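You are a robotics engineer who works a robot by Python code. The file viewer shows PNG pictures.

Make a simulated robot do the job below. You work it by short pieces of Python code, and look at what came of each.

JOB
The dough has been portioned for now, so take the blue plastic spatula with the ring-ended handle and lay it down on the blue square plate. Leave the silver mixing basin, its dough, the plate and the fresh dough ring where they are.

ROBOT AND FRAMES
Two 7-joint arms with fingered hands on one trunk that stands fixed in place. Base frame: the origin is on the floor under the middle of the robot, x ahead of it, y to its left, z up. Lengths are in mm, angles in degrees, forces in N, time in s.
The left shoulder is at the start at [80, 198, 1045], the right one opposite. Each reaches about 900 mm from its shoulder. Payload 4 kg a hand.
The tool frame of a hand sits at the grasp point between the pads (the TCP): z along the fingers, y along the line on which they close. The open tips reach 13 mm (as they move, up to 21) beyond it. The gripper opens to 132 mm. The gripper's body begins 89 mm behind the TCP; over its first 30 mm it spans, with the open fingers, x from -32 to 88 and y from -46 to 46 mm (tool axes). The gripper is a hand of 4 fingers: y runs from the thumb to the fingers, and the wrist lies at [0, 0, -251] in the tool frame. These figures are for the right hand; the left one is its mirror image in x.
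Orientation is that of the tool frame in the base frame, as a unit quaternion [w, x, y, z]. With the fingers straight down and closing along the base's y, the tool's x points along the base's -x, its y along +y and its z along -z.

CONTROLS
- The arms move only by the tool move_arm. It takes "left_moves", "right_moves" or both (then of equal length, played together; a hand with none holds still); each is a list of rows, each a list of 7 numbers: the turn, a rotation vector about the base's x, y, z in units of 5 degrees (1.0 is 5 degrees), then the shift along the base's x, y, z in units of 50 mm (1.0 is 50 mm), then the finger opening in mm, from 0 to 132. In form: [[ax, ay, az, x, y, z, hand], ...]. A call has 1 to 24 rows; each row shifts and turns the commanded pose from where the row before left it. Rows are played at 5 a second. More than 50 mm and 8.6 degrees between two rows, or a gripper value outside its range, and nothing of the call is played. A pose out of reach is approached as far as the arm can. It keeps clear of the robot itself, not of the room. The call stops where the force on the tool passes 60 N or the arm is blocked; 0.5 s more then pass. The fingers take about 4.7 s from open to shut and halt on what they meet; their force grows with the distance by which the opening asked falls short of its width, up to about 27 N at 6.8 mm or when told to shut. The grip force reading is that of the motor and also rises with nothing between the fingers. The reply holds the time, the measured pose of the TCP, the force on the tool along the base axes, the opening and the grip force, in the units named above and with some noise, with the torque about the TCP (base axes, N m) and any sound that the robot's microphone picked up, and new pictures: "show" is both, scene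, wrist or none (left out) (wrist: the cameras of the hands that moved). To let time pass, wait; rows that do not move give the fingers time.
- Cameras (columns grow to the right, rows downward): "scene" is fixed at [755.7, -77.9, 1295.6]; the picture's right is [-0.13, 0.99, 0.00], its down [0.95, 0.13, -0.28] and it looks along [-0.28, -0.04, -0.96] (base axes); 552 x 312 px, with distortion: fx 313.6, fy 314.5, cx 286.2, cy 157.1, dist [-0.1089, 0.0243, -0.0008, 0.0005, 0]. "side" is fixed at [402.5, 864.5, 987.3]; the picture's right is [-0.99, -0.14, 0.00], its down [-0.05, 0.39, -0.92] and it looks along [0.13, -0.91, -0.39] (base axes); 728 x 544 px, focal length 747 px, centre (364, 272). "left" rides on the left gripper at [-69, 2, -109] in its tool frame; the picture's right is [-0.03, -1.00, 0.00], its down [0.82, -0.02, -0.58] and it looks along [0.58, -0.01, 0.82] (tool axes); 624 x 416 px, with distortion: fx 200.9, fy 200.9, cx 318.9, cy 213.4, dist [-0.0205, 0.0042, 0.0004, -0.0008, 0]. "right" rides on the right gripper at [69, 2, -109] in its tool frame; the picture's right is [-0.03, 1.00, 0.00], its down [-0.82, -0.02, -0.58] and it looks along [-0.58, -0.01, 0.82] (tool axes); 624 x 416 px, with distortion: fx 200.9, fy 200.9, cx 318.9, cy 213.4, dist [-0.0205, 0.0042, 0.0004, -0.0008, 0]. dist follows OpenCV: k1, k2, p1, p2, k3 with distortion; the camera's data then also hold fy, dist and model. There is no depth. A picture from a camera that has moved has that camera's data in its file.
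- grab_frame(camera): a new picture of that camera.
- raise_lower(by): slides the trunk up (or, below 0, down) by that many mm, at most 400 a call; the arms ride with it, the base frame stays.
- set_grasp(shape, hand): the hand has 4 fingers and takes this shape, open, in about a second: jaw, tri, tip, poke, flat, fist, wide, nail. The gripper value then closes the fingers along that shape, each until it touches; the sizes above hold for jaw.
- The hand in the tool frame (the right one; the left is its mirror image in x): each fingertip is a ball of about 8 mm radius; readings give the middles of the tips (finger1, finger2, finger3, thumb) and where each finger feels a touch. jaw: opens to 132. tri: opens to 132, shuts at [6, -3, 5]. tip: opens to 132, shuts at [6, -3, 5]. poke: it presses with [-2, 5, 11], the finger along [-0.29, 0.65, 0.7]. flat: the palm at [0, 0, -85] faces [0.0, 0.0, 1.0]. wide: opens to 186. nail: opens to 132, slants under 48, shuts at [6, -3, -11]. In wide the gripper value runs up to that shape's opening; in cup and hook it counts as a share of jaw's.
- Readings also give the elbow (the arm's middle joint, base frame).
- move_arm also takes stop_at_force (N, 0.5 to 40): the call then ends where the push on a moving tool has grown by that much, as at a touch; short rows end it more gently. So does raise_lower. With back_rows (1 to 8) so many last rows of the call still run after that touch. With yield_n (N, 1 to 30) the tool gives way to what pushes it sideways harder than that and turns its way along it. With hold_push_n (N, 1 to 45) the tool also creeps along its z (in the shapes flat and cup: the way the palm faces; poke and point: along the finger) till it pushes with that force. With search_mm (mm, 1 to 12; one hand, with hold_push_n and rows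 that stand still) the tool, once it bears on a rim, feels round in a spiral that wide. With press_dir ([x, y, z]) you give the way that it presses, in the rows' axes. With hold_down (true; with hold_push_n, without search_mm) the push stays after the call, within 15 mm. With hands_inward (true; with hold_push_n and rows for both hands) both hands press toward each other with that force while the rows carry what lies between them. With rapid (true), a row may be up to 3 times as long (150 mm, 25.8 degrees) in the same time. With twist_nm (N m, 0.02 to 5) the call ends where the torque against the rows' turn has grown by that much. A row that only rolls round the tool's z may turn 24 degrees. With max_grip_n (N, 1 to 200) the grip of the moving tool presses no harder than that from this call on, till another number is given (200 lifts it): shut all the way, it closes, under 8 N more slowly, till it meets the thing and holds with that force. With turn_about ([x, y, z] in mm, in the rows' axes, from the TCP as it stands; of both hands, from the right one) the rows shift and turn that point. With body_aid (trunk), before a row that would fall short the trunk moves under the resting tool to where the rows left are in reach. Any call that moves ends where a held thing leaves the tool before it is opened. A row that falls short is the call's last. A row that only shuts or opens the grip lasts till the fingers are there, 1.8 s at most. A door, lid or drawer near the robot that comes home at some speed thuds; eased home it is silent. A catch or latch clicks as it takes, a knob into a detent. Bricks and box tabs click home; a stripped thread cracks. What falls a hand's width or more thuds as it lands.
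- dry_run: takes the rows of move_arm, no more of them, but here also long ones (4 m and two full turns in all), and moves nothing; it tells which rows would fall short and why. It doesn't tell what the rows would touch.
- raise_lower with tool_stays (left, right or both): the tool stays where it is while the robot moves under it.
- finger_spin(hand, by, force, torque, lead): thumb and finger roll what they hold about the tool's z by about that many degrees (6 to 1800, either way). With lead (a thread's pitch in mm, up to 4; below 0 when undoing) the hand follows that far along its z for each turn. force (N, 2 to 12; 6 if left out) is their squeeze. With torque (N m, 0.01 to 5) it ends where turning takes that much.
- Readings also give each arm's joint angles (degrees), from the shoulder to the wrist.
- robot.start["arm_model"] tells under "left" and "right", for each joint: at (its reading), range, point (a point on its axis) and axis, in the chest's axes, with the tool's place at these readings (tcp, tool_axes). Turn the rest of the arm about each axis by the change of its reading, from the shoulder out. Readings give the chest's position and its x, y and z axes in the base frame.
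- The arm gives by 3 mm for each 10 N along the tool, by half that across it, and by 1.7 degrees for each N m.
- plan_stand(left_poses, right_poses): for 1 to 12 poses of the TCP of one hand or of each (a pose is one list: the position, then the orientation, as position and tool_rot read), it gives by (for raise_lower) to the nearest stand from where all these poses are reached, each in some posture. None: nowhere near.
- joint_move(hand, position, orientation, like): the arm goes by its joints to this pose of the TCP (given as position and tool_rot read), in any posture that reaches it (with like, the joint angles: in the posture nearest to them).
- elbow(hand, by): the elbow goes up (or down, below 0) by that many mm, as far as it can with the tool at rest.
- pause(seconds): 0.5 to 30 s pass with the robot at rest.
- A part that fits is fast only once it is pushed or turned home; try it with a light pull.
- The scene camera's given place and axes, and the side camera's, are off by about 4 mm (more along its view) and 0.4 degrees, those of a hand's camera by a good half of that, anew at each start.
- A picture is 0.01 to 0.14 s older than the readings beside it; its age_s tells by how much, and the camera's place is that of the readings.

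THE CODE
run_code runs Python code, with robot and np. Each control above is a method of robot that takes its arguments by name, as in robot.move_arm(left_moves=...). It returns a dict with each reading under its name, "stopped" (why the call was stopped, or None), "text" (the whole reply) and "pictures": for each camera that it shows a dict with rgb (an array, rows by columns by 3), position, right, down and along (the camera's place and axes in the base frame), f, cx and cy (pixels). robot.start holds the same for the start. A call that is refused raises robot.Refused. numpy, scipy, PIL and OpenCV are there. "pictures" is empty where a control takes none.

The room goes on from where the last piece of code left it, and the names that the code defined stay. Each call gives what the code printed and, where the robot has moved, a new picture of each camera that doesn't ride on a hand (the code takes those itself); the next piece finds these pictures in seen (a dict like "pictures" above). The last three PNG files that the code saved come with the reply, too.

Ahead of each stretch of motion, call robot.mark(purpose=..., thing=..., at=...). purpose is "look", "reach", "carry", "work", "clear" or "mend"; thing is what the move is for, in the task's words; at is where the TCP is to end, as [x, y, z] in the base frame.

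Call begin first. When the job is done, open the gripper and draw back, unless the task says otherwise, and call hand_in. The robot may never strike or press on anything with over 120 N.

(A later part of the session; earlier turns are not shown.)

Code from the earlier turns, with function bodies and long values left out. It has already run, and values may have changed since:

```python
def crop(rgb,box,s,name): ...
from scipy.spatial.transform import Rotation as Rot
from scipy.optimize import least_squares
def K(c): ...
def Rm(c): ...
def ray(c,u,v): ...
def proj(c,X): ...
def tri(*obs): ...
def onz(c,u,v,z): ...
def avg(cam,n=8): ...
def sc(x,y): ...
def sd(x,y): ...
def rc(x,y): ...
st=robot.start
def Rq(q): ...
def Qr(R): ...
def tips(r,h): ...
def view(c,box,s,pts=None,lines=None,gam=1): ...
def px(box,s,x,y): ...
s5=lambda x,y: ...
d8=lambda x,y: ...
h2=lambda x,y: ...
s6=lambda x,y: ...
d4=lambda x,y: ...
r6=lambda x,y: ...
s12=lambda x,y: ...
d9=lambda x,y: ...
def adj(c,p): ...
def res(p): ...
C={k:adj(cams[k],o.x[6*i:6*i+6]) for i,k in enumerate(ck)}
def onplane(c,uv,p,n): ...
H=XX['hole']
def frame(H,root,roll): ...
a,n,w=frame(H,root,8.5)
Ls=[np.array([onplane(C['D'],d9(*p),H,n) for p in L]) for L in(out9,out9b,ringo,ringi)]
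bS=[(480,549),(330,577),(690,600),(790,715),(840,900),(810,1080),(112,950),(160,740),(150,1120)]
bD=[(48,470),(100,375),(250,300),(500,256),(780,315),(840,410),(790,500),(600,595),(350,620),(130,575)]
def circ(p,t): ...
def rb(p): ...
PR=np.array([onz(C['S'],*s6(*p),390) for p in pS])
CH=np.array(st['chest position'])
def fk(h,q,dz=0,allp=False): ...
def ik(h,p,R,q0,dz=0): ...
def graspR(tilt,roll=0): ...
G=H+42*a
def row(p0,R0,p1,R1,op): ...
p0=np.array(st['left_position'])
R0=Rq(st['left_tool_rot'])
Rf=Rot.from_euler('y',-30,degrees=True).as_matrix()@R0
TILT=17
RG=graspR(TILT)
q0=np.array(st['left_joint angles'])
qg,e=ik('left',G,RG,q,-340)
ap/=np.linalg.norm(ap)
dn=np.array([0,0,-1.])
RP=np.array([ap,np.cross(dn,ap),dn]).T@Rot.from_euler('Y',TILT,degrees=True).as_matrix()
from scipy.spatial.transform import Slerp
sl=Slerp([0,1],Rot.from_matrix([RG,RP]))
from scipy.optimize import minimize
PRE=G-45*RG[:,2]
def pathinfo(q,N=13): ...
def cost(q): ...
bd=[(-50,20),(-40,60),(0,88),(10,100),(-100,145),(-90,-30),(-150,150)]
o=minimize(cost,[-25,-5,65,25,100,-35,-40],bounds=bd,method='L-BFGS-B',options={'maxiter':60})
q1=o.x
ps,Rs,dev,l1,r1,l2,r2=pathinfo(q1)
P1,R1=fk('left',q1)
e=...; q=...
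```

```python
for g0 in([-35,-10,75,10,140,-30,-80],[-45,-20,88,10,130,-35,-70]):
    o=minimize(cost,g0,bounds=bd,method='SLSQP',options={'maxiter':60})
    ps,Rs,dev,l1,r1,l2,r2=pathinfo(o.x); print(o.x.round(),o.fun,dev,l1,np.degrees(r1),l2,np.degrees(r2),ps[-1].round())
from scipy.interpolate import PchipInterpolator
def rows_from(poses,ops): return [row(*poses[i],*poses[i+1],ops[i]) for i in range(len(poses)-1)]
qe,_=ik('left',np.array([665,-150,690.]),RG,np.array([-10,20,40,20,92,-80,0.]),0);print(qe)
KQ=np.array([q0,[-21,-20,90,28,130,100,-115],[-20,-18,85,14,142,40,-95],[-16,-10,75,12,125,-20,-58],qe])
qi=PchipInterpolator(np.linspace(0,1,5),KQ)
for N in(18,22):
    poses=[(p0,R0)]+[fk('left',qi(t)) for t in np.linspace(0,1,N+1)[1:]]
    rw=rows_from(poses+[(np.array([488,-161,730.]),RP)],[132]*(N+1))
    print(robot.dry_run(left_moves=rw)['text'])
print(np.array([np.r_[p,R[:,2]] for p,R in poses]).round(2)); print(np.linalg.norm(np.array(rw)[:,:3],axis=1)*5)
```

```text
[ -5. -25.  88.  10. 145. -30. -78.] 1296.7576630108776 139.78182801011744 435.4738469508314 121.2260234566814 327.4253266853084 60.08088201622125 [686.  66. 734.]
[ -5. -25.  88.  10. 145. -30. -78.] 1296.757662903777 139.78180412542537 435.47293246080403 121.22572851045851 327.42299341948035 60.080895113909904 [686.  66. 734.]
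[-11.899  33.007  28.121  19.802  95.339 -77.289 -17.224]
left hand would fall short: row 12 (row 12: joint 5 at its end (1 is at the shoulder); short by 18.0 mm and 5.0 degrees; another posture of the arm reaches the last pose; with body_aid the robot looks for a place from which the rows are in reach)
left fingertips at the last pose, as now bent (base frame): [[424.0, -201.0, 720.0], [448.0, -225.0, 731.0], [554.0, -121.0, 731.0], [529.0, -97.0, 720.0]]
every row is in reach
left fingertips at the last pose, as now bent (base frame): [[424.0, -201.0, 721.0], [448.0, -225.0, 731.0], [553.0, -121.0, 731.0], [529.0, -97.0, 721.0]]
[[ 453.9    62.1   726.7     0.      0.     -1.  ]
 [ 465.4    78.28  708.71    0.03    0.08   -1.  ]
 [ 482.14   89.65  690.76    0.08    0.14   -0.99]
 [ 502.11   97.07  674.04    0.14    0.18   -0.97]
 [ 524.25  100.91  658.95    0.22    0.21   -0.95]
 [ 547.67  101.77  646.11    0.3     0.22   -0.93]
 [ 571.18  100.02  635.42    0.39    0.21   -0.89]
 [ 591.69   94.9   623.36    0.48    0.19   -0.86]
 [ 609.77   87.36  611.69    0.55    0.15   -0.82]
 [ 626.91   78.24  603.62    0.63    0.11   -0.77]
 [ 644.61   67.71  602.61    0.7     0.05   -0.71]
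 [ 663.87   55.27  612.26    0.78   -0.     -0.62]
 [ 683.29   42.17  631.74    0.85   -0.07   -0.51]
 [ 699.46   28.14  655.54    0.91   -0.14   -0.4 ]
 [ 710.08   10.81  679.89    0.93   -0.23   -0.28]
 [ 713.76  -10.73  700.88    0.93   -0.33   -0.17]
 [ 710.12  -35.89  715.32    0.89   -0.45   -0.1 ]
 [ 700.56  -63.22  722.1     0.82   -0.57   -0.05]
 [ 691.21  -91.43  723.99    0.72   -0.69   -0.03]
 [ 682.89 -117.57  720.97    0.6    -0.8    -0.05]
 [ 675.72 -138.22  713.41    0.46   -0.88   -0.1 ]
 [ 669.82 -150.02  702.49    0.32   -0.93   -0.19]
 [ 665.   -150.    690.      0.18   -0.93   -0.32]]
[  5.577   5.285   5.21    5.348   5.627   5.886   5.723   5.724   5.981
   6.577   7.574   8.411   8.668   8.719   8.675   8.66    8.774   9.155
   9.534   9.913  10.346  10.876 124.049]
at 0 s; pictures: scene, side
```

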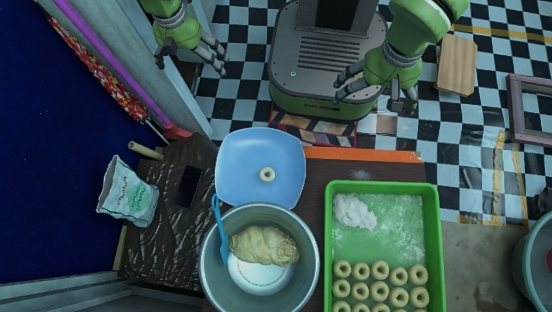

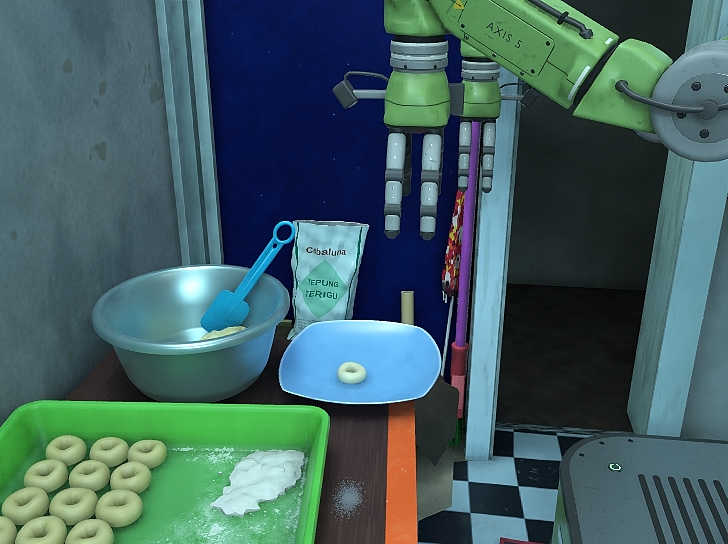

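```python
def pinfo(qa,qb,N=9):
    F=[fk('left',qa+(qb-qa)*t) for t in np.linspace(0,1,N)]; ps=np.array([f[0] for f in F]); Rs=Rot.from_matrix([f[1] for f in F])
    s,pe=ps[0],ps[-1]; L=np.linalg.norm(pe-s);u=(pe-s)/L
    dev=np.linalg.norm(ps-s-np.outer(np.clip((ps-s)@u,0,L),u),axis=1).max()
    ls=[np.linalg.norm(s-p0),np.linalg.norm(np.diff(ps,axis=0),axis=1).sum(),np.linalg.norm(pe-PRE)]
    rs=[(Rs[0]*Rot.from_matrix(R0).inv()).magnitude(),(Rs[1:]*Rs[:-1].inv()).magnitude().sum(),(Rot.from_matrix(RG)*Rs[-1].inv()).magnitude()]
    return ps,Rs,dev,np.array(ls),np.array(rs)
def cost2(x):
    ps,Rs,dev,ls,rs=pinfo(x[:7],x[7:]); return (ls.sum()+150*rs.sum()+.1*max(0,690-ps[:,2].min())**2+.1*max(0,dev-120)**2)/10
bda=[(-50,20),(-40,60),(0,88),(28,100),(-100,148),(45,160),(-150,150)]; bdb=[(-50,20),(-40,60),(0,80),(14,100),(-100,140),(-100,-50),(-150,150)]
o=minimize(cost2,[-22,-22,88,28,145,60,-100,-14,15,45,20,100,-60,-20],bounds=bda+bdb,method='SLSQP',options={'maxiter':80})
qa,qb=o.x[:7],o.x[7:]; ps,Rs,dev,ls,rs=pinfo(qa,qb);print(qa.round(),qb.round(),dev,ls,np.degrees(rs));print(ps.round())
Pa,Ra=fk('left',qa);print(Ra)
def seg(pa,Ra,pb,Rb,N,ease=True):
    sl=Slerp([0,1],Rot.from_matrix([Ra,Rb])); v=np.ones(N)
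    if ease and N>4: v[0]=v[-1]=.45; v[1]=v[-2]=.85
    ts=np.r_[0,np.cumsum(v)/v.sum()].clip(0,1); return [(pa*(1-t)+pb*t,sl(t).as_matrix()) for t in ts]
rw=rows_from(seg(p0,R0,Pa,Ra,14),list(np.linspace(132,46,15)[1:]))
print(robot.dry_run(left_moves=rw)['text'],np.array(rw).round(2))
```

```text
[-43. -40.  84.  44. 110.  45. -57.] [-16.  -3.  62.  14. 120. -50. -42.] 5.919706650188764 [172.691 108.765 168.438] [74.211 54.51  29.698]
[[ 560.  -67.  685.]
 [ 583.  -83.  686.]
 [ 603.  -97.  686.]
 [ 618. -110.  686.]
 [ 629. -120.  686.]
 [ 637. -128.  686.]
 [ 640. -132.  685.]
 [ 640. -132.  685.]
 [ 636. -127.  685.]]
[[-0.279  0.258  0.925]
 [ 0.394  0.909 -0.135]
 [-0.876  0.326 -0.356]]
every row is in reach
left fingertips at the last pose, as now bent (base frame): [[588.0, -7.0, 724.0], [578.0, 7.0, 692.0], [540.0, -128.0, 644.0], [550.0, -142.0, 676.0]] [[  0.05  -0.5   -0.18   0.08  -0.09  -0.03 125.86]
 [  0.1   -0.94  -0.34   0.14  -0.17  -0.06 119.71]
 [  0.12  -1.1   -0.4    0.17  -0.21  -0.07 113.57]
 [  0.12  -1.1   -0.4    0.17  -0.21  -0.07 107.43]
 [  0.12  -1.1   -0.4    0.17  -0.21  -0.07 101.29]
 [  0.12  -1.1   -0.4    0.17  -0.21  -0.07  95.14]
 [  0.12  -1.1   -0.4    0.17  -0.21  -0.07  89.  ]
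 [  0.12  -1.1   -0.4    0.17  -0.21  -0.07  82.86]
 [  0.12  -1.1   -0.4    0.17  -0.21  -0.07  76.71]
 [  0.12  -1.1   -0.4    0.17  -0.21  -0.07  70.57]
 [  0.12  -1.1   -0.4    0.17  -0.21  -0.07  64.43]
 [  0.12  -1.1   -0.4    0.17  -0.21  -0.07  58.29]
 [  0.1   -0.94  -0.34   0.14  -0.17  -0.06  52.14]
 [  0.05  -0.5   -0.18   0.08  -0.09  -0.03  46.  ]]
at 0 s; pictures: scene, side
```

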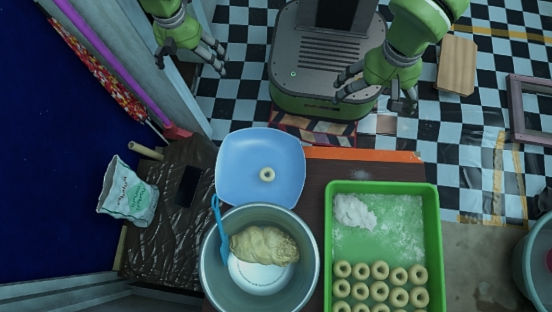

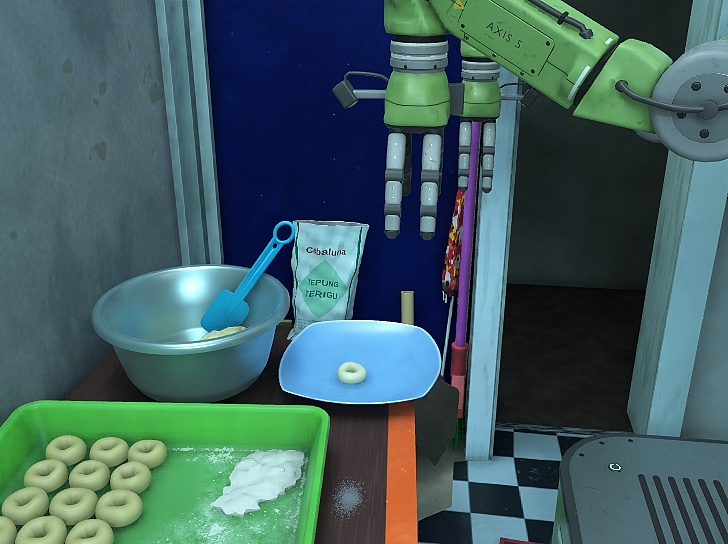

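```python
Pa2=Pa+[12,8,15]
rw=rows_from(seg(p0,R0,Pa2,Ra,15),list(np.linspace(132,42,16)[1:]))
t=robot.dry_run(left_moves=rw)['text'];print(t)
assert t.startswith('every')
robot.mark(purpose='reach',thing='blue plastic spatula',at=[float(x) for x in G])
r=robot.move_arm(left_moves=rw,show='wrist');print(r['text'])
L1=r['pictures']['left'];view(L1,(0,0,624,416),2,lines=Ls+[PR]).save('a.png')
qa=np.array(r['left_joint angles'])
def cost3(x):
    ps,Rs,dev,ls,rs=pinfo(qa,x); return (ls.sum()+150*rs.sum()+.1*max(0,690-ps[:,2].min())**2+.1*max(0,dev-120)**2)/10
o=minimize(cost3,qb,bounds=bdb[:5]+[(-100,-58),(-150,150)],method='SLSQP');qb=o.x
ps,Rs,dev,ls,rs=pinfo(qa,qb);print(qb.round(),dev,ls,np.degrees(rs));print(ps.round())
```

```text
every row is in reach
left fingertips at the last pose, as now bent (base frame): [[601.0, 1.0, 738.0], [591.0, 16.0, 707.0], [552.0, -119.0, 659.0], [562.0, -133.0, 690.0]]
t: 4.1
left_position: [572.1, -58.4, 700.7]
left_tool_rot: [0.562, 0.206, 0.799, 0.06]
left_wrist_force: [0.4, -0.3, 0.2]
left_moment: [0.02, -0.06, 0.04]
left_opening: 41.5
left_finger_force: 0.1
left_shape: jaw
left_fingertips: [[-18.2, 28.8, 5.4], [18.4, 28.7, 5.3], [17.7, -28.8, 5.1], [-17.6, -29.0, 5.2]]
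left_joint angles: [-40.6, -19.1, 40.0, 85.8, 123.5, 57.6, -83.3]
left_elbow: [107.9, 176.4, 738.6]
right_position: [383.2, -342.5, 656.1]
right_tool_rot: [-0.001, 0.0, 1.0, 0.001]
right_wrist_force: [-0.9, -0.3, 0.1]
right_moment: [0.04, 0.0, 0.02]
right_opening: 131.8
right_finger_force: 0.1
right_shape: jaw
right_fingertips: [[18.1, 74.1, 5.2], [-17.8, 74.2, 4.8], [-18.0, -74.4, 4.3], [18.5, -74.4, 5.7]]
right_joint angles: [25.5, -32.1, 73.7, 76.6, 105.4, 164.3, -10.1]
right_elbow: [125.4, -217.3, 799.4]
left joints allow a turn about the tool's z of: [110.0, -260.0]
trunk travel left (down, up): [-454.0, 386.0]
chest position: [0.9, -0.4, 1041.9]
chest axes: [[1.0, 0.0, -0.0013], [0.0, 1.0, 0.0007], [0.0013, -0.0007, 1.0]]
[-16.  15.  36.  16. 140. -58. -56.] 18.306550594023797 [169.336 160.338 157.439] [73.968 58.471 36.569]
[[ 571.  -58.  705.]
 [ 607.  -76.  704.]
 [ 636.  -93.  702.]
 [ 659. -108.  698.]
 [ 674. -122.  694.]
 [ 682. -131.  691.]
 [ 684. -136.  688.]
 [ 678. -137.  686.]
 [ 666. -132.  686.]]
at 4 s; pictures: scene, side, a.png
```

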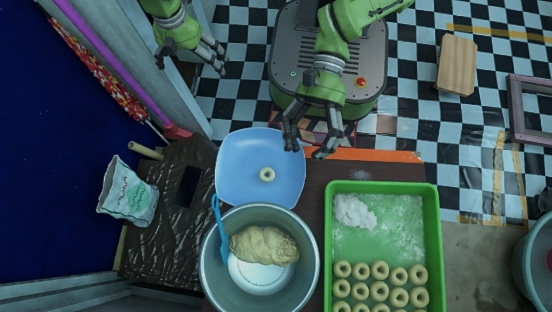

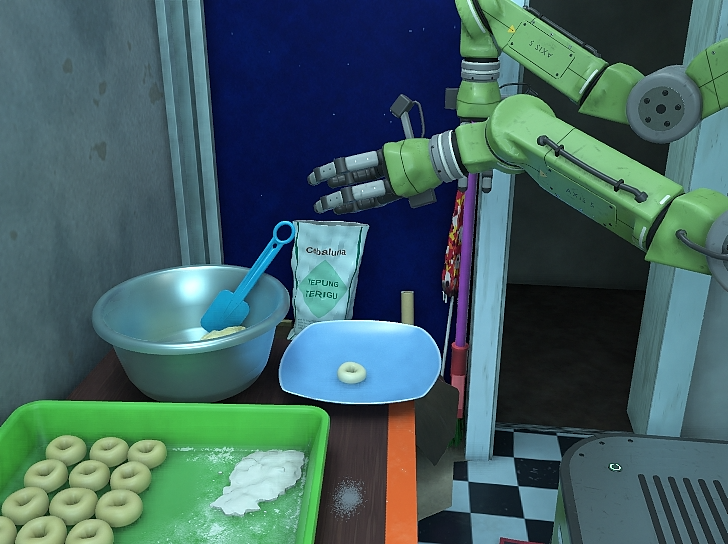

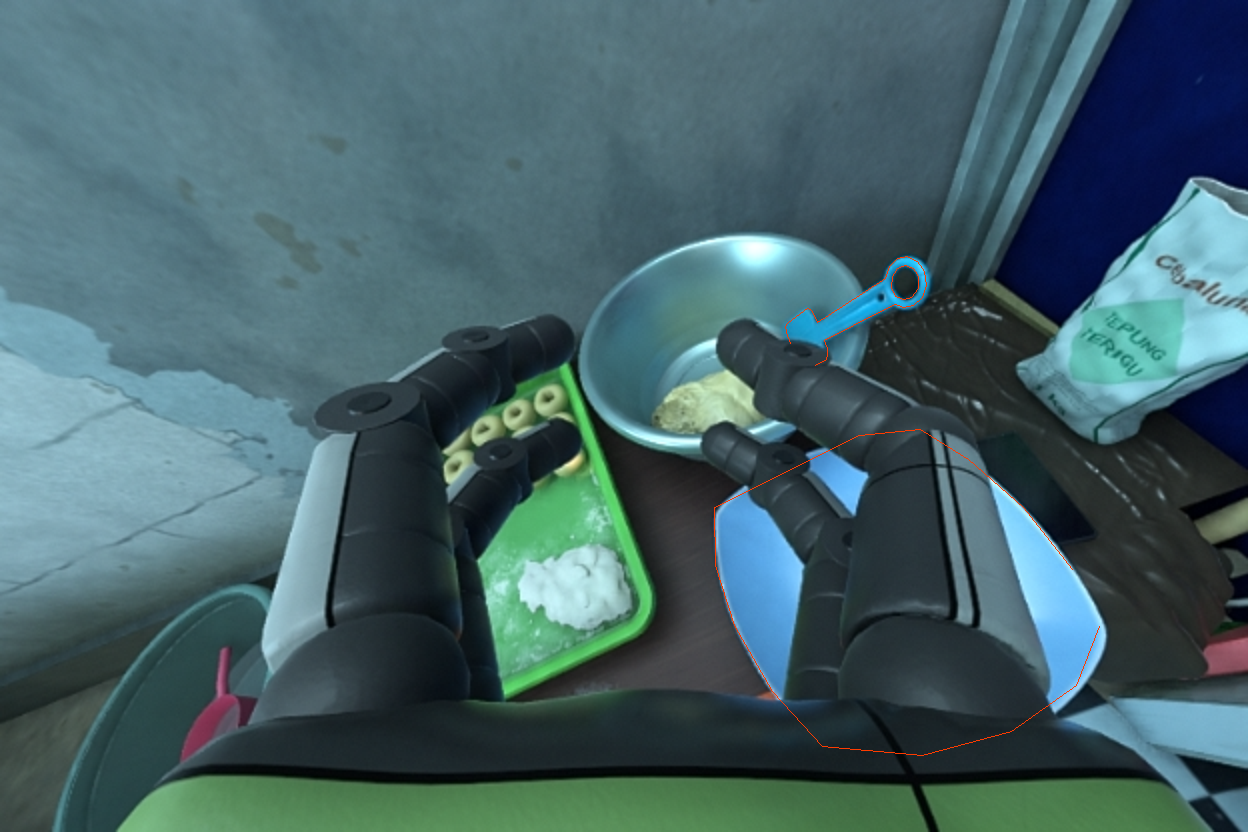

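```python
def pose(r): return np.array(r['left_position']),Rq(r['left_tool_rot'])
p,R=pose(r)
def intool(c,p,R):
    c=dict(c); c['position']=R.T@(np.array(c['position'])-p)
    for k in('right','down','along'): c[k]=R.T@np.array(c[k])
    return c
L1=avg('left',4); LT=intool(L1,p,R); print(LT['position'])
for xx in(-26,-28,-30):
  print(xx,[onplane(LT,h2(*uv),np.array([xx,0,0.]),np.array([1.,0,0])).round(1) for uv in((478,336),(800,352),(367,403))])
ft=np.array(r['left_fingertips'])
def ball(c,cen,rad):
    d=cen-c['position'];d/=np.linalg.norm(d);u=np.cross(d,[0,1,0.]);u/=np.linalg.norm(u);v=np.cross(d,u);t=np.linspace(0,6.29,30);return cen+rad*(np.outer(np.cos(t),u)+np.outer(np.sin(t),v))
view(LT,(140,100,500,320),4,pts=ft,lines=[ball(LT,f,8) for f in ft],gam=.6).save('a.png')
S1=dict(C['S']);S1['rgb']=avg('scene',4)['rgb'];D1=dict(C['D']);D1['rgb']=avg('side',4)['rgb']
view(S1,(265,70,365,175),9,pts=tips(r,'left'),gam=.6).save('b.png')
view(D1,(295,85,470,230),7,pts=tips(r,'left'),gam=.7).save('c.png')
```

```text
[ -68.344    2.036 -109.5  ]
-26 [array([-26. ,  43.4,  -9.9]), array([-26. , -40.1, -14.8]), array([-26. ,  53.9, -43.6])]
-28 [array([-28. ,  41.4, -14.6]), array([-28. , -38.1, -19.3]), array([-28. ,  51.5, -46.7])]
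-30 [array([-30. ,  39.5, -19.3]), array([-30. , -36.2, -23.8]), array([-30. ,  49. , -49.9])]
at 4 s; pictures: a.png, b.png, c.png
```

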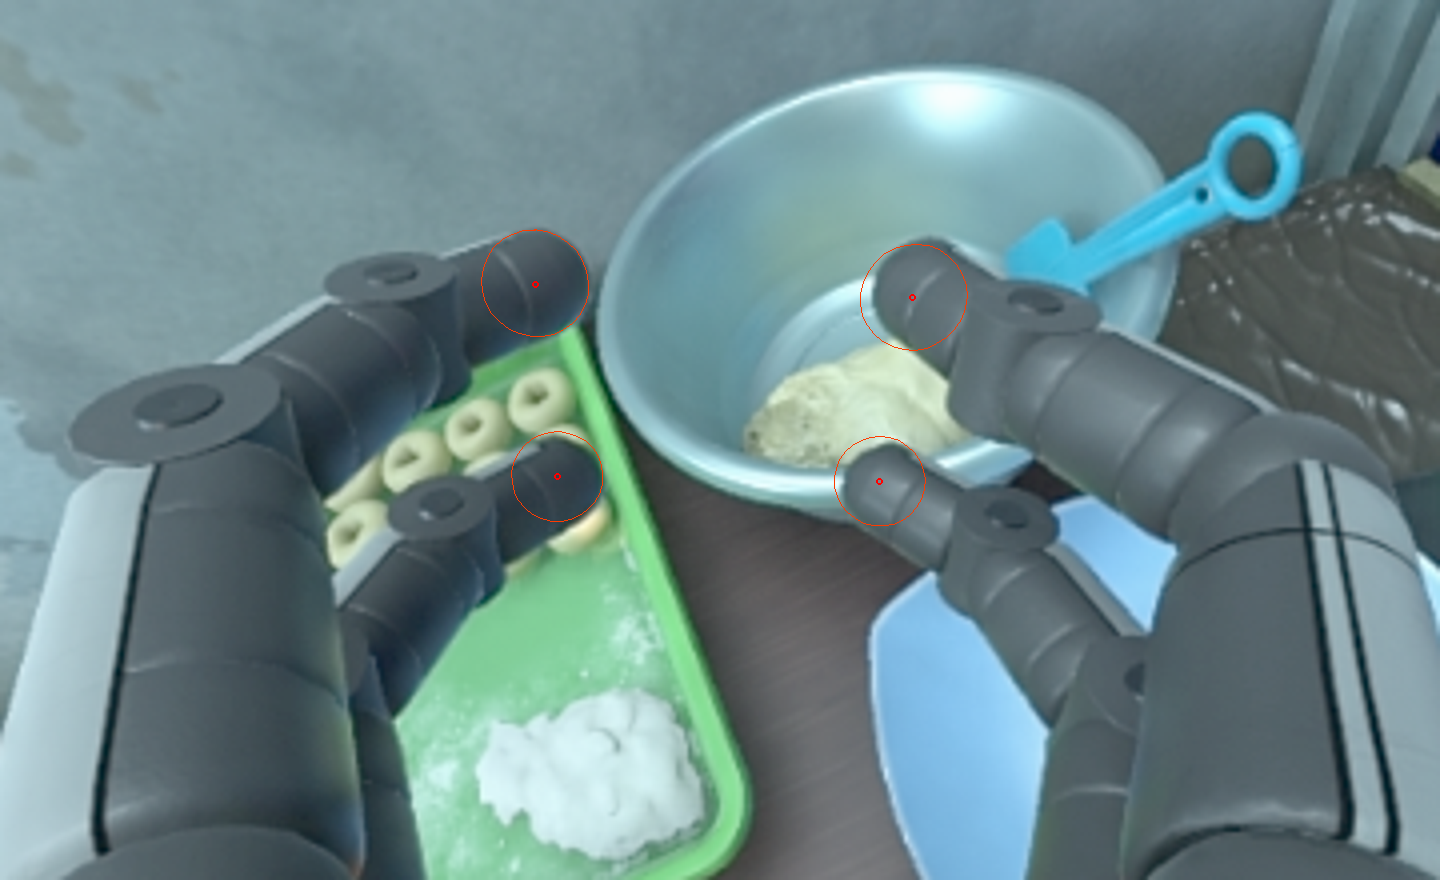

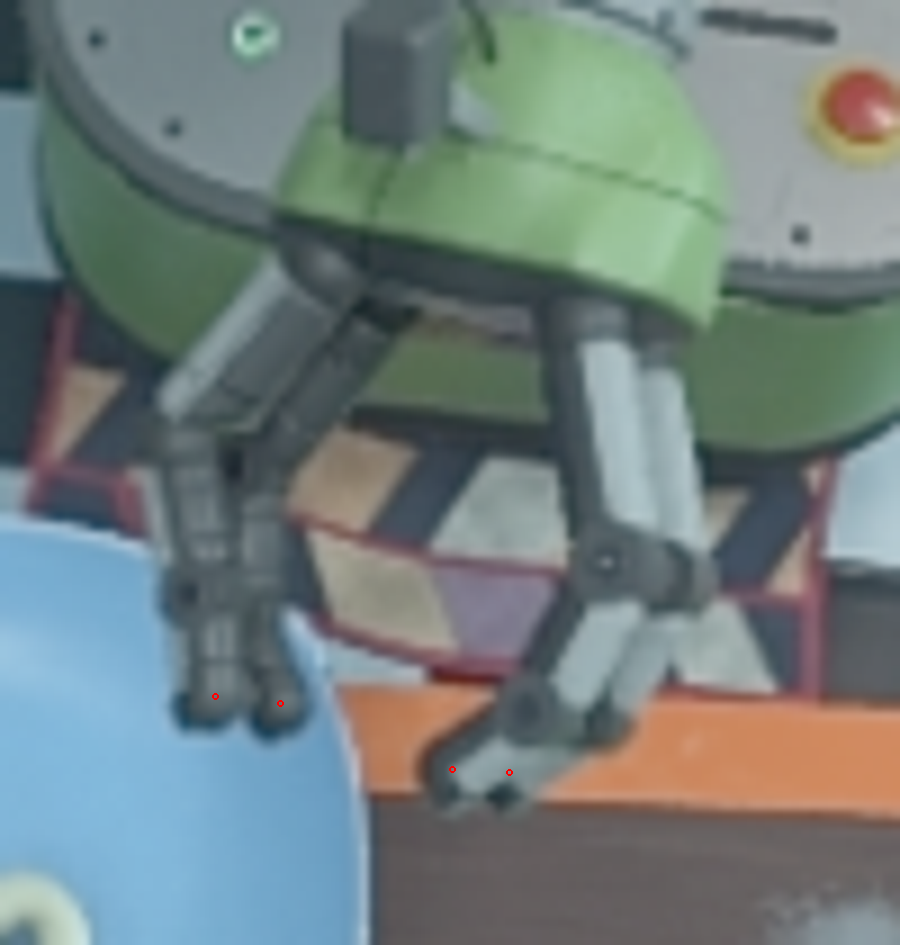

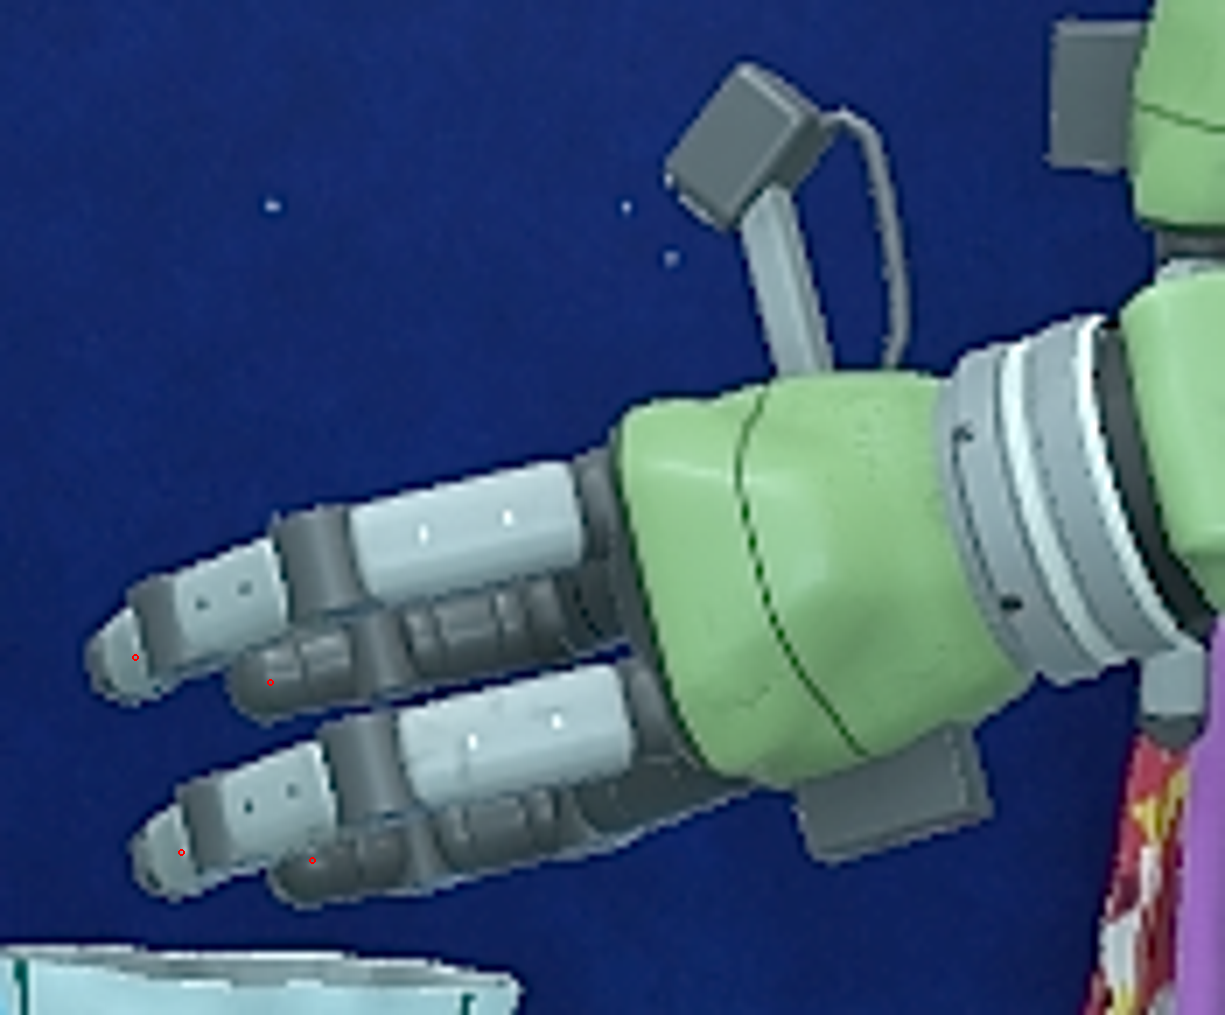

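```python
l4=lambda x,y:px((140,100),4,x,y)
bL=[(597,330),(640,215),(780,105),(950,65),(1100,110),(1178,250),(680,460),(780,510)]
bDin=[(200,558),(350,574),(520,560),(680,510)]
bR=[(132,1100),(200,985),(220,1215),(380,1260)]
rays=[ray(C['S'],*s6(*b)) for b in bS]+[ray(C['D'],*d4(*b)) for b in bD+bDin]+[ray(L1,*l4(*b)) for b in bL]+[ray(C['R'],*r6(*b)) for b in bR]
tt=np.linspace(0,2*np.pi,1500)
def rb(p):
    X=circ(p,tt); return [np.linalg.norm(np.cross(X-o,d),axis=1).min()-p[4] for o,d in rays]
ob=least_squares(rb,[805,-134,488,143,7],loss='soft_l1');print(ob.x,ob.fun.round(1));TOR=ob.x
ST=intool(S1,p,R); s9=lambda x,y:px((265,70),9,x,y)
for nme,uv,xx in(('tip-',(208,703),-18),('dip-',(185,598),-27),('pip-',(188,435),-18),('base-',(315,255),-18),('tip+',(446,776),-18),('dip+',(528,712),-27),('pip+',(607,562),-28),('base+',(578,315),-18)):
    print(nme,onplane(ST,s9(uv[0]+6,uv[1]-6),np.array([xx,0,0.]),np.array([1.,0,0])).round(1))
def handpts(op):
    y=op/2+8; k=(y-29); out=[]
    for x in(-18,18):
        for s in(-1,1):
            ch=np.array([[x,s*y,5,8],[x,s*(41+.75*k),-15,9.5],[x,s*(52+.4*k),-48,11.5],[x,s*32,-92,11]])
            for i in range(3): out+=list(np.linspace(ch[i],ch[i+1],8))
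    for z in np.linspace(-100,-135,5):
        for x in(-20,0,20):
            for yy in(-31,0,31): out.append([x,yy,z,15])
    for z in np.linspace(-150,-260,8): out.append([0,0,z,45])
    return np.array(out)
RIM=circ(TOR,np.linspace(0,2*np.pi,400))
def rimclear(p,R,pts):
    X=p+pts[:,:3]@R.T; d=np.linalg.norm(X[:,None]-RIM[None],axis=2).min(1)-pts[:,3]-TOR[4]; return round(d.min(),1),pts[d.argmin(),:3].round()
for s0,op in((16,50),(36,40),(39,38)):
    for tilt,roll in((0,0),(4,0),(4,-3),(8,0),(12,0)):
        Rg=graspR(tilt,roll); pg=H+s0*a-5*Rg[:,2]
        print(s0,tilt,roll,rimclear(pg,Rg,handpts(op)),'reach',np.linalg.norm(pg-251*Rg[:,2]-[80,198,1045-380]).round())
```

```text
[ 806.116 -133.22   488.843  141.995    8.087] [-3.1 -0.5  3.4  1.4 -0.4  2.4  1.4 -0.3  6.8 -2.1 -0.3 -0.6  0.5 -1.3
 -0.6  0.5  1.6 -0.7 -1.6 -0.8  0.2  0.2  1.2  0.9 -2.8 -3.3 -0.2 -0.9
  0.7 -1.3  4.7  1.1 -4.7  0.4  3.2]
tip- [-18.  -28.9   5.4]
dip- [-27.  -36.4 -15.5]
pip- [-18.  -50.2 -49.7]
base- [-18.  -31.7 -94. ]
tip+ [-18.   28.7   5.6]
dip+ [-27.   45.4 -12.5]
pip+ [-28.   53.4 -46. ]
base+ [-18.   29.9 -93.8]
16 0 0 (np.float64(11.7), array([ 18., -54., -48.])) reach 647.0
16 4 0 (np.float64(15.3), array([ 18., -54., -48.])) reach 636.0
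16 4 -3 (np.float64(15.3), array([ 18., -54., -48.])) reach 626.0
16 8 0 (np.float64(18.9), array([ 18., -54., -48.])) reach 626.0
16 12 0 (np.float64(22.6), array([ 18., -52., -43.])) reach 616.0
36 0 0 (np.float64(-6.9), array([ 18., -52., -48.])) reach 659.0
36 4 0 (np.float64(-3.5), array([ 18., -52., -48.])) reach 648.0
36 4 -3 (np.float64(-4.2), array([ 18., -52., -48.])) reach 639.0
36 8 0 (np.float64(0.0), array([ 18., -52., -48.])) reach 638.0
36 12 0 (np.float64(3.7), array([ 18., -52., -48.])) reach 628.0
39 0 0 (np.float64(-9.2), array([ 18., -51., -48.])) reach 661.0
39 4 0 (np.float64(-6.0), array([ 18., -51., -48.])) reach 650.0
39 4 -3 (np.float64(-7.0), array([ 18., -51., -48.])) reach 641.0
39 8 0 (np.float64(-2.6), array([ 18., -51., -48.])) reach 640.0
39 12 0 (np.float64(1.0), array([ 18., -51., -48.])) reach 630.0
at 4 s; pictures: none, as the robot has not moved
```

```python
RG=graspR(5,-1); G=H+16.5*a-5*RG[:,2]; PRE=G-40*RG[:,2]
o=minimize(cost3,qb,bounds=[(-50,20),(-40,60),(0,80),(25,100),(-100,128),(-100,-58),(-150,150)],method='SLSQP');qb=o.x
ps,Rs,dev,ls,rs=pinfo(qa,qb);print(qb.round(),dev,ls,np.degrees(rs));print(ps.round())
Pb,Rb=fk('left',qb); q=qb; ok=True
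for dz in(-95,-190,-285,-380):
    q,e=ik('left',Pb,Rb,q,dz);print(np.round(q),round(e,1)); ok&=e<1
assert ok and dev<60 and ps[:,2].min()>675
robot.mark(purpose='reach',thing='blue plastic spatula',at=[float(x) for x in G])
r=robot.joint_move(hand='left',position=[float(x) for x in Pb],orientation=Qr(Rb),like=[float(x) for x in qb]);print(r['text'])
L2=avg('left',4);view(L2,(0,0,624,416),2,lines=Ls+[PR,RIM]).save('a.png')
```

```text
[-15.  19.  28.  25. 128. -58. -44.] 37.37774338577898 [169.336 182.799 138.097] [73.968 63.591 28.946]
[[ 571.  -58.  705.]
 [ 609.  -73.  711.]
 [ 640.  -89.  715.]
 [ 664. -105.  716.]
 [ 680. -120.  714.]
 [ 688. -133.  710.]
 [ 689. -142.  703.]
 [ 682. -146.  694.]
 [ 668. -144.  686.]]
[-15.   6.  50.  31. 113. -53. -25.] 0.0
[-15.   1.  66.  32. 101. -52.  -9.] 0.0
[-15.   3.  78.  29.  91. -54.   6.] 0.0
[-15.  11.  84.  24.  84. -58.  20.] 0.0
t: 6.9
left_position: [667.7, -145.4, 684.4]
left_tool_rot: [0.71, 0.485, 0.476, -0.185]
left_wrist_force: [-0.1, 0.5, 0.1]
left_moment: [-0.05, -0.01, 0.01]
left_opening: 41.6
left_finger_force: 0.1
left_shape: jaw
left_fingertips: [[-18.2, 28.8, 5.4], [18.4, 28.7, 5.3], [17.7, -28.8, 5.1], [-17.6, -29.0, 5.2]]
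left_joint angles: [-15.0, 19.3, 24.1, 29.2, 127.3, -57.9, -42.7]
left_elbow: [272.4, 147.0, 793.4]
right_position: [383.2, -342.5, 656.1]
right_tool_rot: [-0.001, 0.0, 1.0, 0.001]
right_wrist_force: [-0.3, 1.0, 0.2]
right_moment: [0.0, 0.01, 0.01]
right_opening: 131.8
right_finger_force: 0.1
right_shape: jaw
right_fingertips: [[18.1, 74.1, 5.2], [-17.8, 74.2, 4.8], [-18.0, -74.4, 4.3], [18.5, -74.4, 5.7]]
right_joint angles: [25.6, -31.3, 71.1, 78.1, 106.3, 163.4, -9.3]
right_elbow: [123.6, -215.5, 799.2]
trunk travel left (down, up): [-454.0, 386.0]
chest position: [3.0, -0.4, 1048.2]
chest axes: [[1.0, 0.0, -0.0021], [0.0, 1.0, 0.0007], [0.0021, -0.0007, 1.0]]
at 7 s; pictures: scene, side, a.png
```

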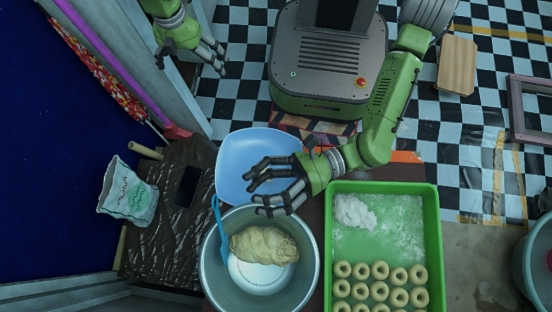

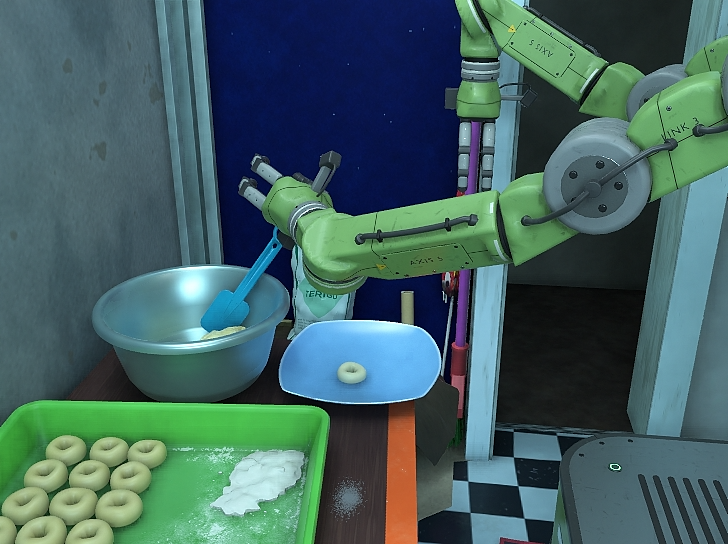

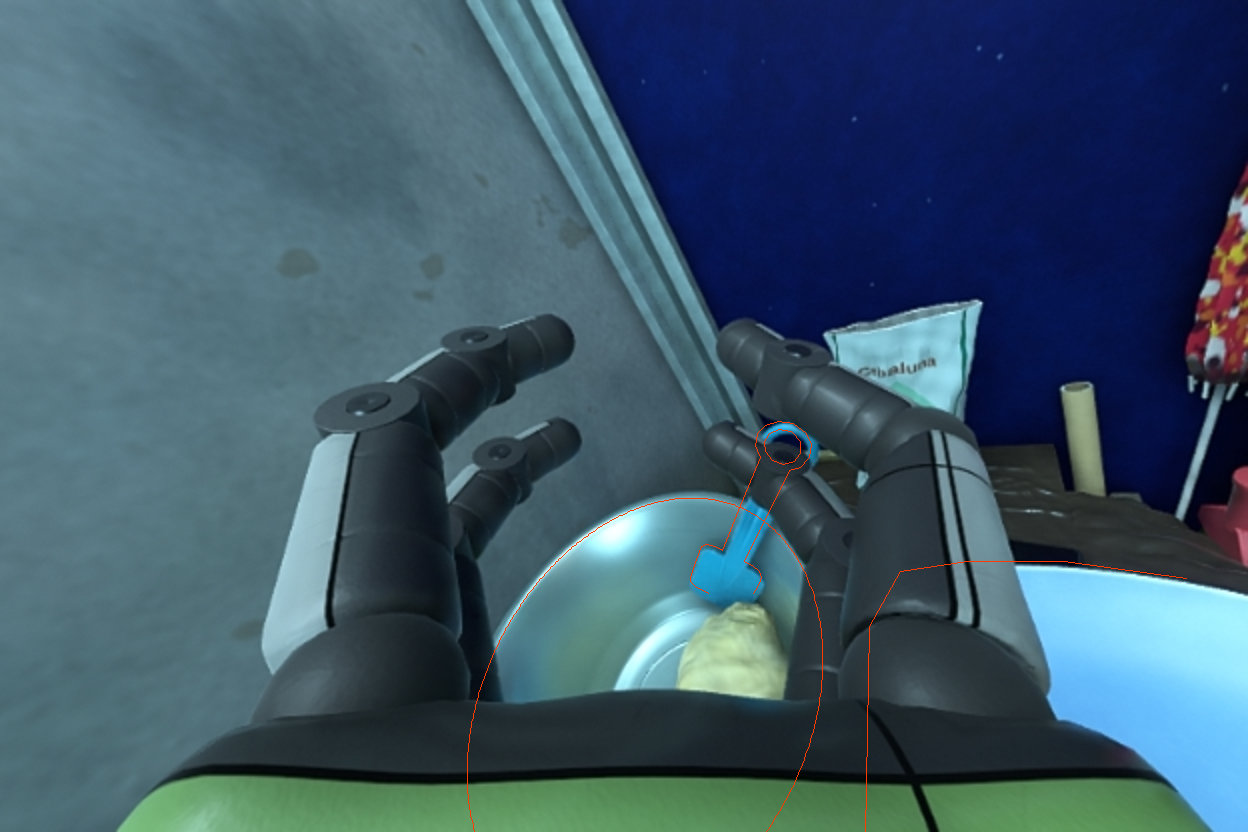

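```python
print('frame foot',onz(C['R'],*h2(570,183),0),onz(C['R'],*h2(568,147),0),onz(C['S'],*px((110,110),8,812,255),0),onz(C['D'],*px((380,330),5,427,652),0))
print('sheet tip',tri((C['S'],*px((110,110),8,690,178)),(C['D'],*px((380,330),5,390,295))))
print('broom',tri((C['S'],*px((110,110),8,462,125)),(C['D'],*px((380,330),5,400,78))))
RT=tips(r,'right');print(RT)
Lr=[np.array([x,x-[0,0,390]]) for x in RT]
view(C['R'],(200,60,480,260),4,pts=RT-[0,0,390],lines=Lr,gam=.7).save('a.png')
```

```text
frame foot [ 364.043 -456.921    0.   ] [ 314.647 -453.985    0.   ] [ 372.171 -452.504    0.   ] [ 367.574 -449.859    0.   ]
sheet tip (array([ 390.301, -472.445,  160.567]), [0.7, 0.7])
broom (array([ 391.835, -570.788,  207.753]), [1.0, 1.0])
[[ 365.09  -268.39   651.084]
 [ 400.991 -268.291  651.413]
 [ 401.191 -416.891  651.615]
 [ 364.688 -416.888  650.288]]
at 7 s; pictures: a.png
```

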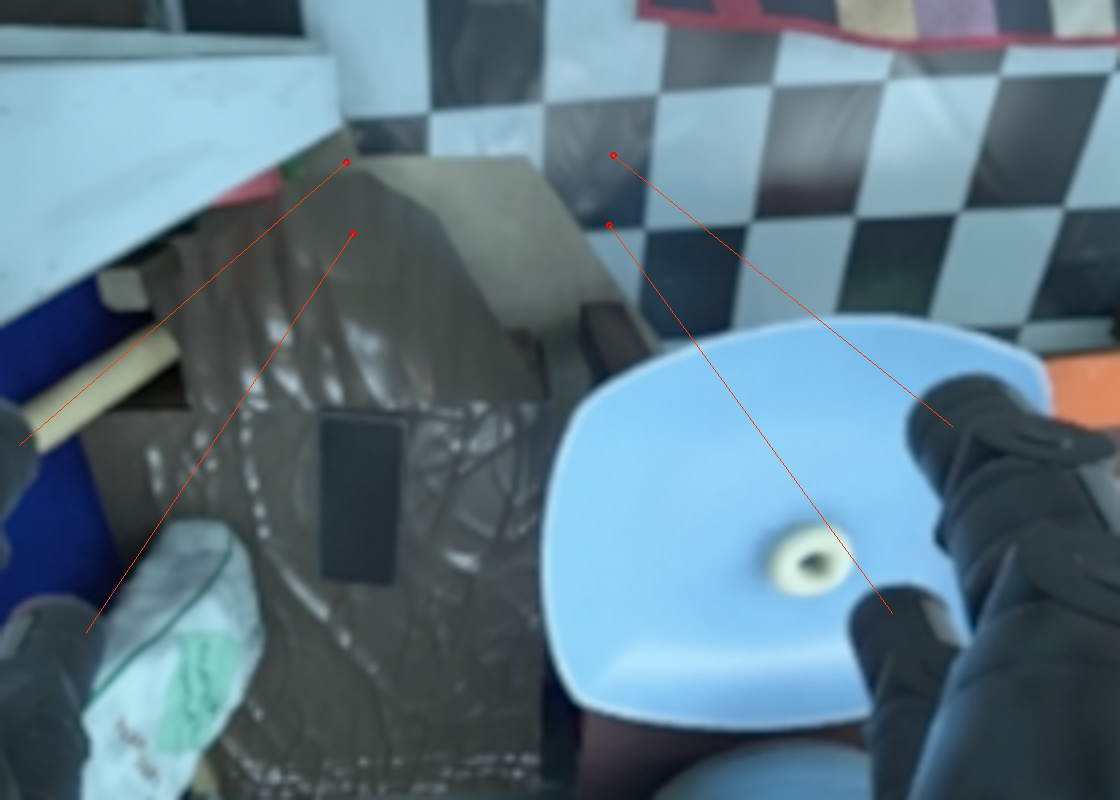

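```python
robot.mark(purpose='reach',thing='blue plastic spatula',at=[float(x) for x in G])
r=robot.raise_lower(by=-375,tool_stays='left');print(r['text'])
```

```text
t: 10.4
left_position: [667.5, -143.8, 686.6]
left_tool_rot: [0.71, 0.485, 0.477, -0.185]
left_wrist_force: [-0.2, 0.1, -0.6]
left_moment: [-0.02, -0.01, 0.0]
left_opening: 41.6
left_finger_force: 0.1
left_shape: jaw
left_fingertips: [[-18.2, 28.8, 5.4], [18.4, 28.7, 5.3], [17.7, -28.8, 5.1], [-17.6, -29.0, 5.2]]
left_joint angles: [-15.0, 14.0, 30.5, 35.6, 120.2, -55.1, -34.4]
left_elbow: [253.2, 150.2, 759.6]
right_position: [382.8, -341.3, 613.2]
right_tool_rot: [-0.001, 0.0, 1.0, 0.001]
right_wrist_force: [-0.3, 0.9, 0.0]
right_moment: [-0.01, -0.01, -0.01]
right_opening: 131.8
right_finger_force: 0.1
right_shape: jaw
right_fingertips: [[18.1, 74.1, 5.2], [-17.8, 74.2, 4.8], [-18.0, -74.4, 4.3], [18.5, -74.4, 5.7]]
right_joint angles: [25.6, -28.6, 64.9, 81.7, 105.8, 164.0, -9.8]
right_elbow: [121.9, -220.1, 752.6]
right hand out of reach, approached as far as the arm can: row 1
trunk travel left (down, up): [-424.0, 416.0]
chest position: [1.6, -1.5, 1014.6]
chest axes: [[1.0, 0.0, -0.002], [0.0, 1.0, 0.0007], [0.002, -0.0007, 1.0]]
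at 10 s; pictures: scene, side
```

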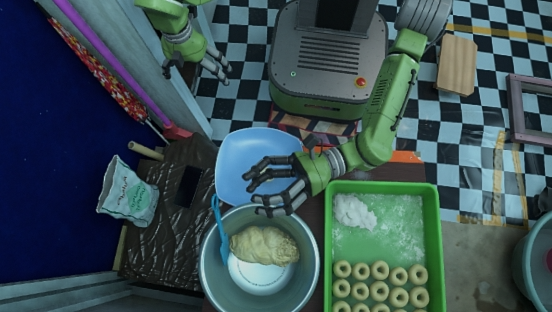

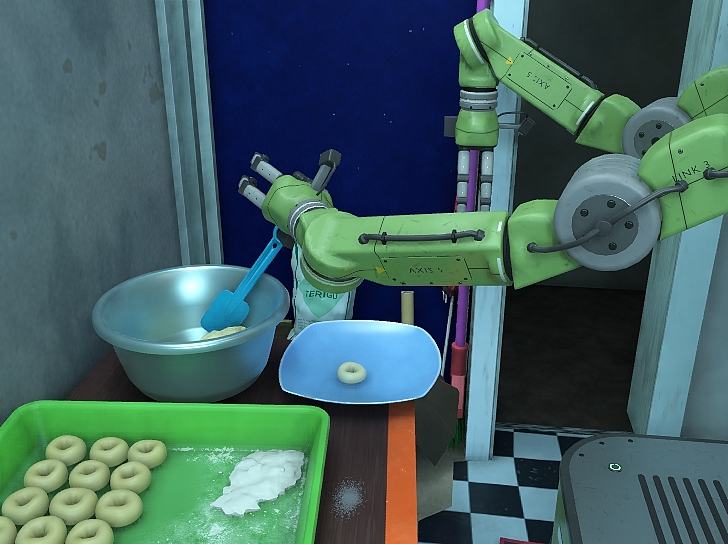

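```python
pr=np.array(r['right_position']);Rr=Rq(r['right_tool_rot']);qr=np.array(r['right_joint angles']);dz=r['chest position'][2]-CH[2]
for ang in(0,8,12,16):
    Rn=Rot.from_rotvec(np.radians(ang)*np.array([-.43,-.9,0])).as_matrix()@Rr
    for j3 in(30,45,65):
        def f(x):
            q=np.r_[x[:2],j3,x[2:]];a_,b_=fk('right',q,dz);return np.r_[a_-pr,300*Rot.from_matrix(b_@Rn.T).as_rotvec()]
        o=least_squares(f,np.r_[qr[:2],qr[3],120,140,-20]);print(ang,j3,o.x.round(),np.linalg.norm(o.fun).round(1),fk('right',np.r_[o.x[:2],j3,o.x[2:]],dz,True)[2][3].round())
    print(robot.dry_run(right_moves=[row(pr,Rr,pr,Rn,132)])['text'].split('\n')[0])
```

```text
0 30 [ 25. -12. 106.  90. 180. -25.] 31.0 [ 124. -218.  701.]
0 45 [ 25. -19.  96.  90. 180. -25.] 17.1 [ 126. -219.  721.]
0 65 [ 25. -28.  81. 106. 164. -10.] 0.0 [ 125. -219.  754.]
every row is in reach
8 30 [ 25. -14. 113.  90. 180. -25.] 2.6 [ 114. -214.  700.]
8 45 [ 25. -23. 103. 110. 160.  -6.] 0.0 [ 107. -210.  718.]
8 65 [ 25. -36.  89. 124. 143.   8.] 0.0 [  94. -204.  750.]
every row is in reach
12 30 [ 25. -17. 116. 111. 158.  -4.] 0.0 [ 100. -207.  698.]
12 45 [ 25. -27. 106. 120. 148.   5.] 0.0 [  90. -203.  717.]
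12 65 [ 25. -40.  92. 130. 134.  15.] 0.0 [  77. -196.  749.]
every row is in reach
16 30 [ 25. -21. 118. 122. 146.   6.] 0.0 [  83. -199.  698.]
16 45 [ 25. -30. 109. 128. 138.  12.] 0.0 [  73. -194.  716.]
16 65 [ 25. -44.  95. 136. 126.  20.] 0.0 [  60. -188.  750.]
every row is in reach
at 10 s; pictures: scene, side
```

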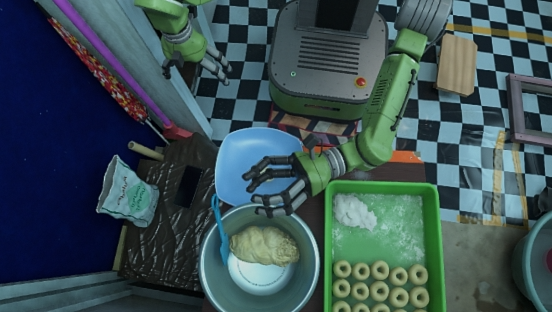

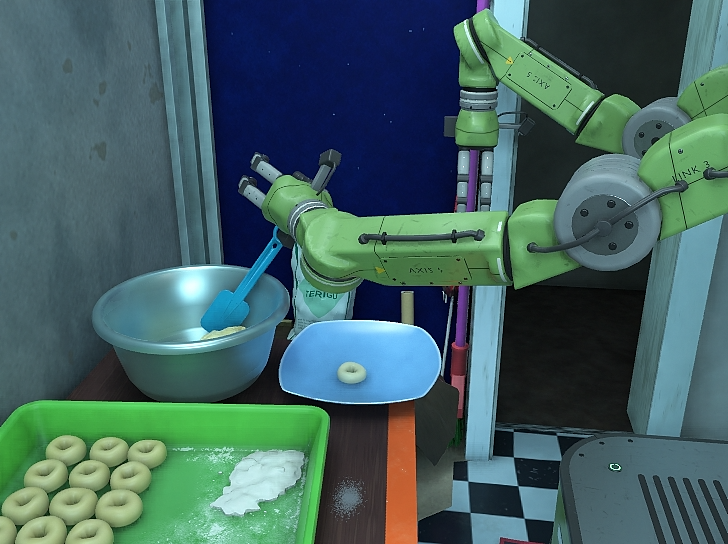

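```python
Rn=Rot.from_rotvec(np.radians(14)*np.array([-.43,-.9,0])).as_matrix()@Rr; pn=pr+[-5,0,5]
robot.mark(purpose='mend',thing='idle right hand off its wrist limit so the trunk can sink',at=[float(x) for x in pn])
r=robot.move_arm(right_moves=rows_from(seg(pr,Rr,pn,Rn,3),[132]*3));print(r['stopped'],r['right_position'],r['right_joint angles'],r['chest position'])
assert r['stopped'] is None and r['right_joint angles'][5]<155
robot.mark(purpose='reach',thing='blue plastic spatula',at=[float(x) for x in G])
r=robot.raise_lower(by=float(675-r['chest position'][2]),tool_stays='left');print(r['text'])
```

```text
None [377.1, -342.3, 618.1] [26.0, -33.1, 51.4, 105.2, 125.2, 141.4, 9.1] [3.3, -0.6, 1012.6]
t: 17.9
left_position: [667.9, -143.0, 687.3]
left_tool_rot: [0.71, 0.485, 0.476, -0.184]
left_wrist_force: [-0.6, -0.4, 0.4]
left_moment: [-0.03, 0.02, 0.0]
left_opening: 41.6
left_finger_force: 0.1
left_shape: jaw
left_fingertips: [[-18.2, 28.8, 5.4], [18.4, 28.7, 5.3], [17.7, -28.8, 5.1], [-17.6, -29.0, 5.2]]
left_joint angles: [-15.0, 5.4, 47.3, 46.3, 101.2, -52.5, -9.0]
left_elbow: [246.4, 151.5, 658.3]
right_position: [378.6, -341.4, 486.8]
right_tool_rot: [0.108, 0.0, 0.993, -0.051]
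right_wrist_force: [0.1, -0.3, 0.5]
right_moment: [-0.04, 0.04, 0.0]
right_opening: 131.8
right_finger_force: 0.0
right_shape: jaw
right_fingertips: [[18.1, 74.1, 5.2], [-17.8, 74.2, 4.8], [-18.0, -74.4, 4.3], [18.5, -74.4, 5.7]]
right_joint angles: [26.1, -28.2, 41.4, 109.8, 126.0, 140.3, 9.9]
right_elbow: [76.3, -193.8, 591.0]
right hand out of reach, approached as far as the arm can: row 1
trunk travel left (down, up): [-308.0, 532.0]
chest position: [1.8, -1.1, 898.3]
chest axes: [[1.0, 0.0, -0.0018], [0.0, 1.0, 0.0006], [0.0018, -0.0006, 1.0]]
at 18 s; pictures: scene, side
```

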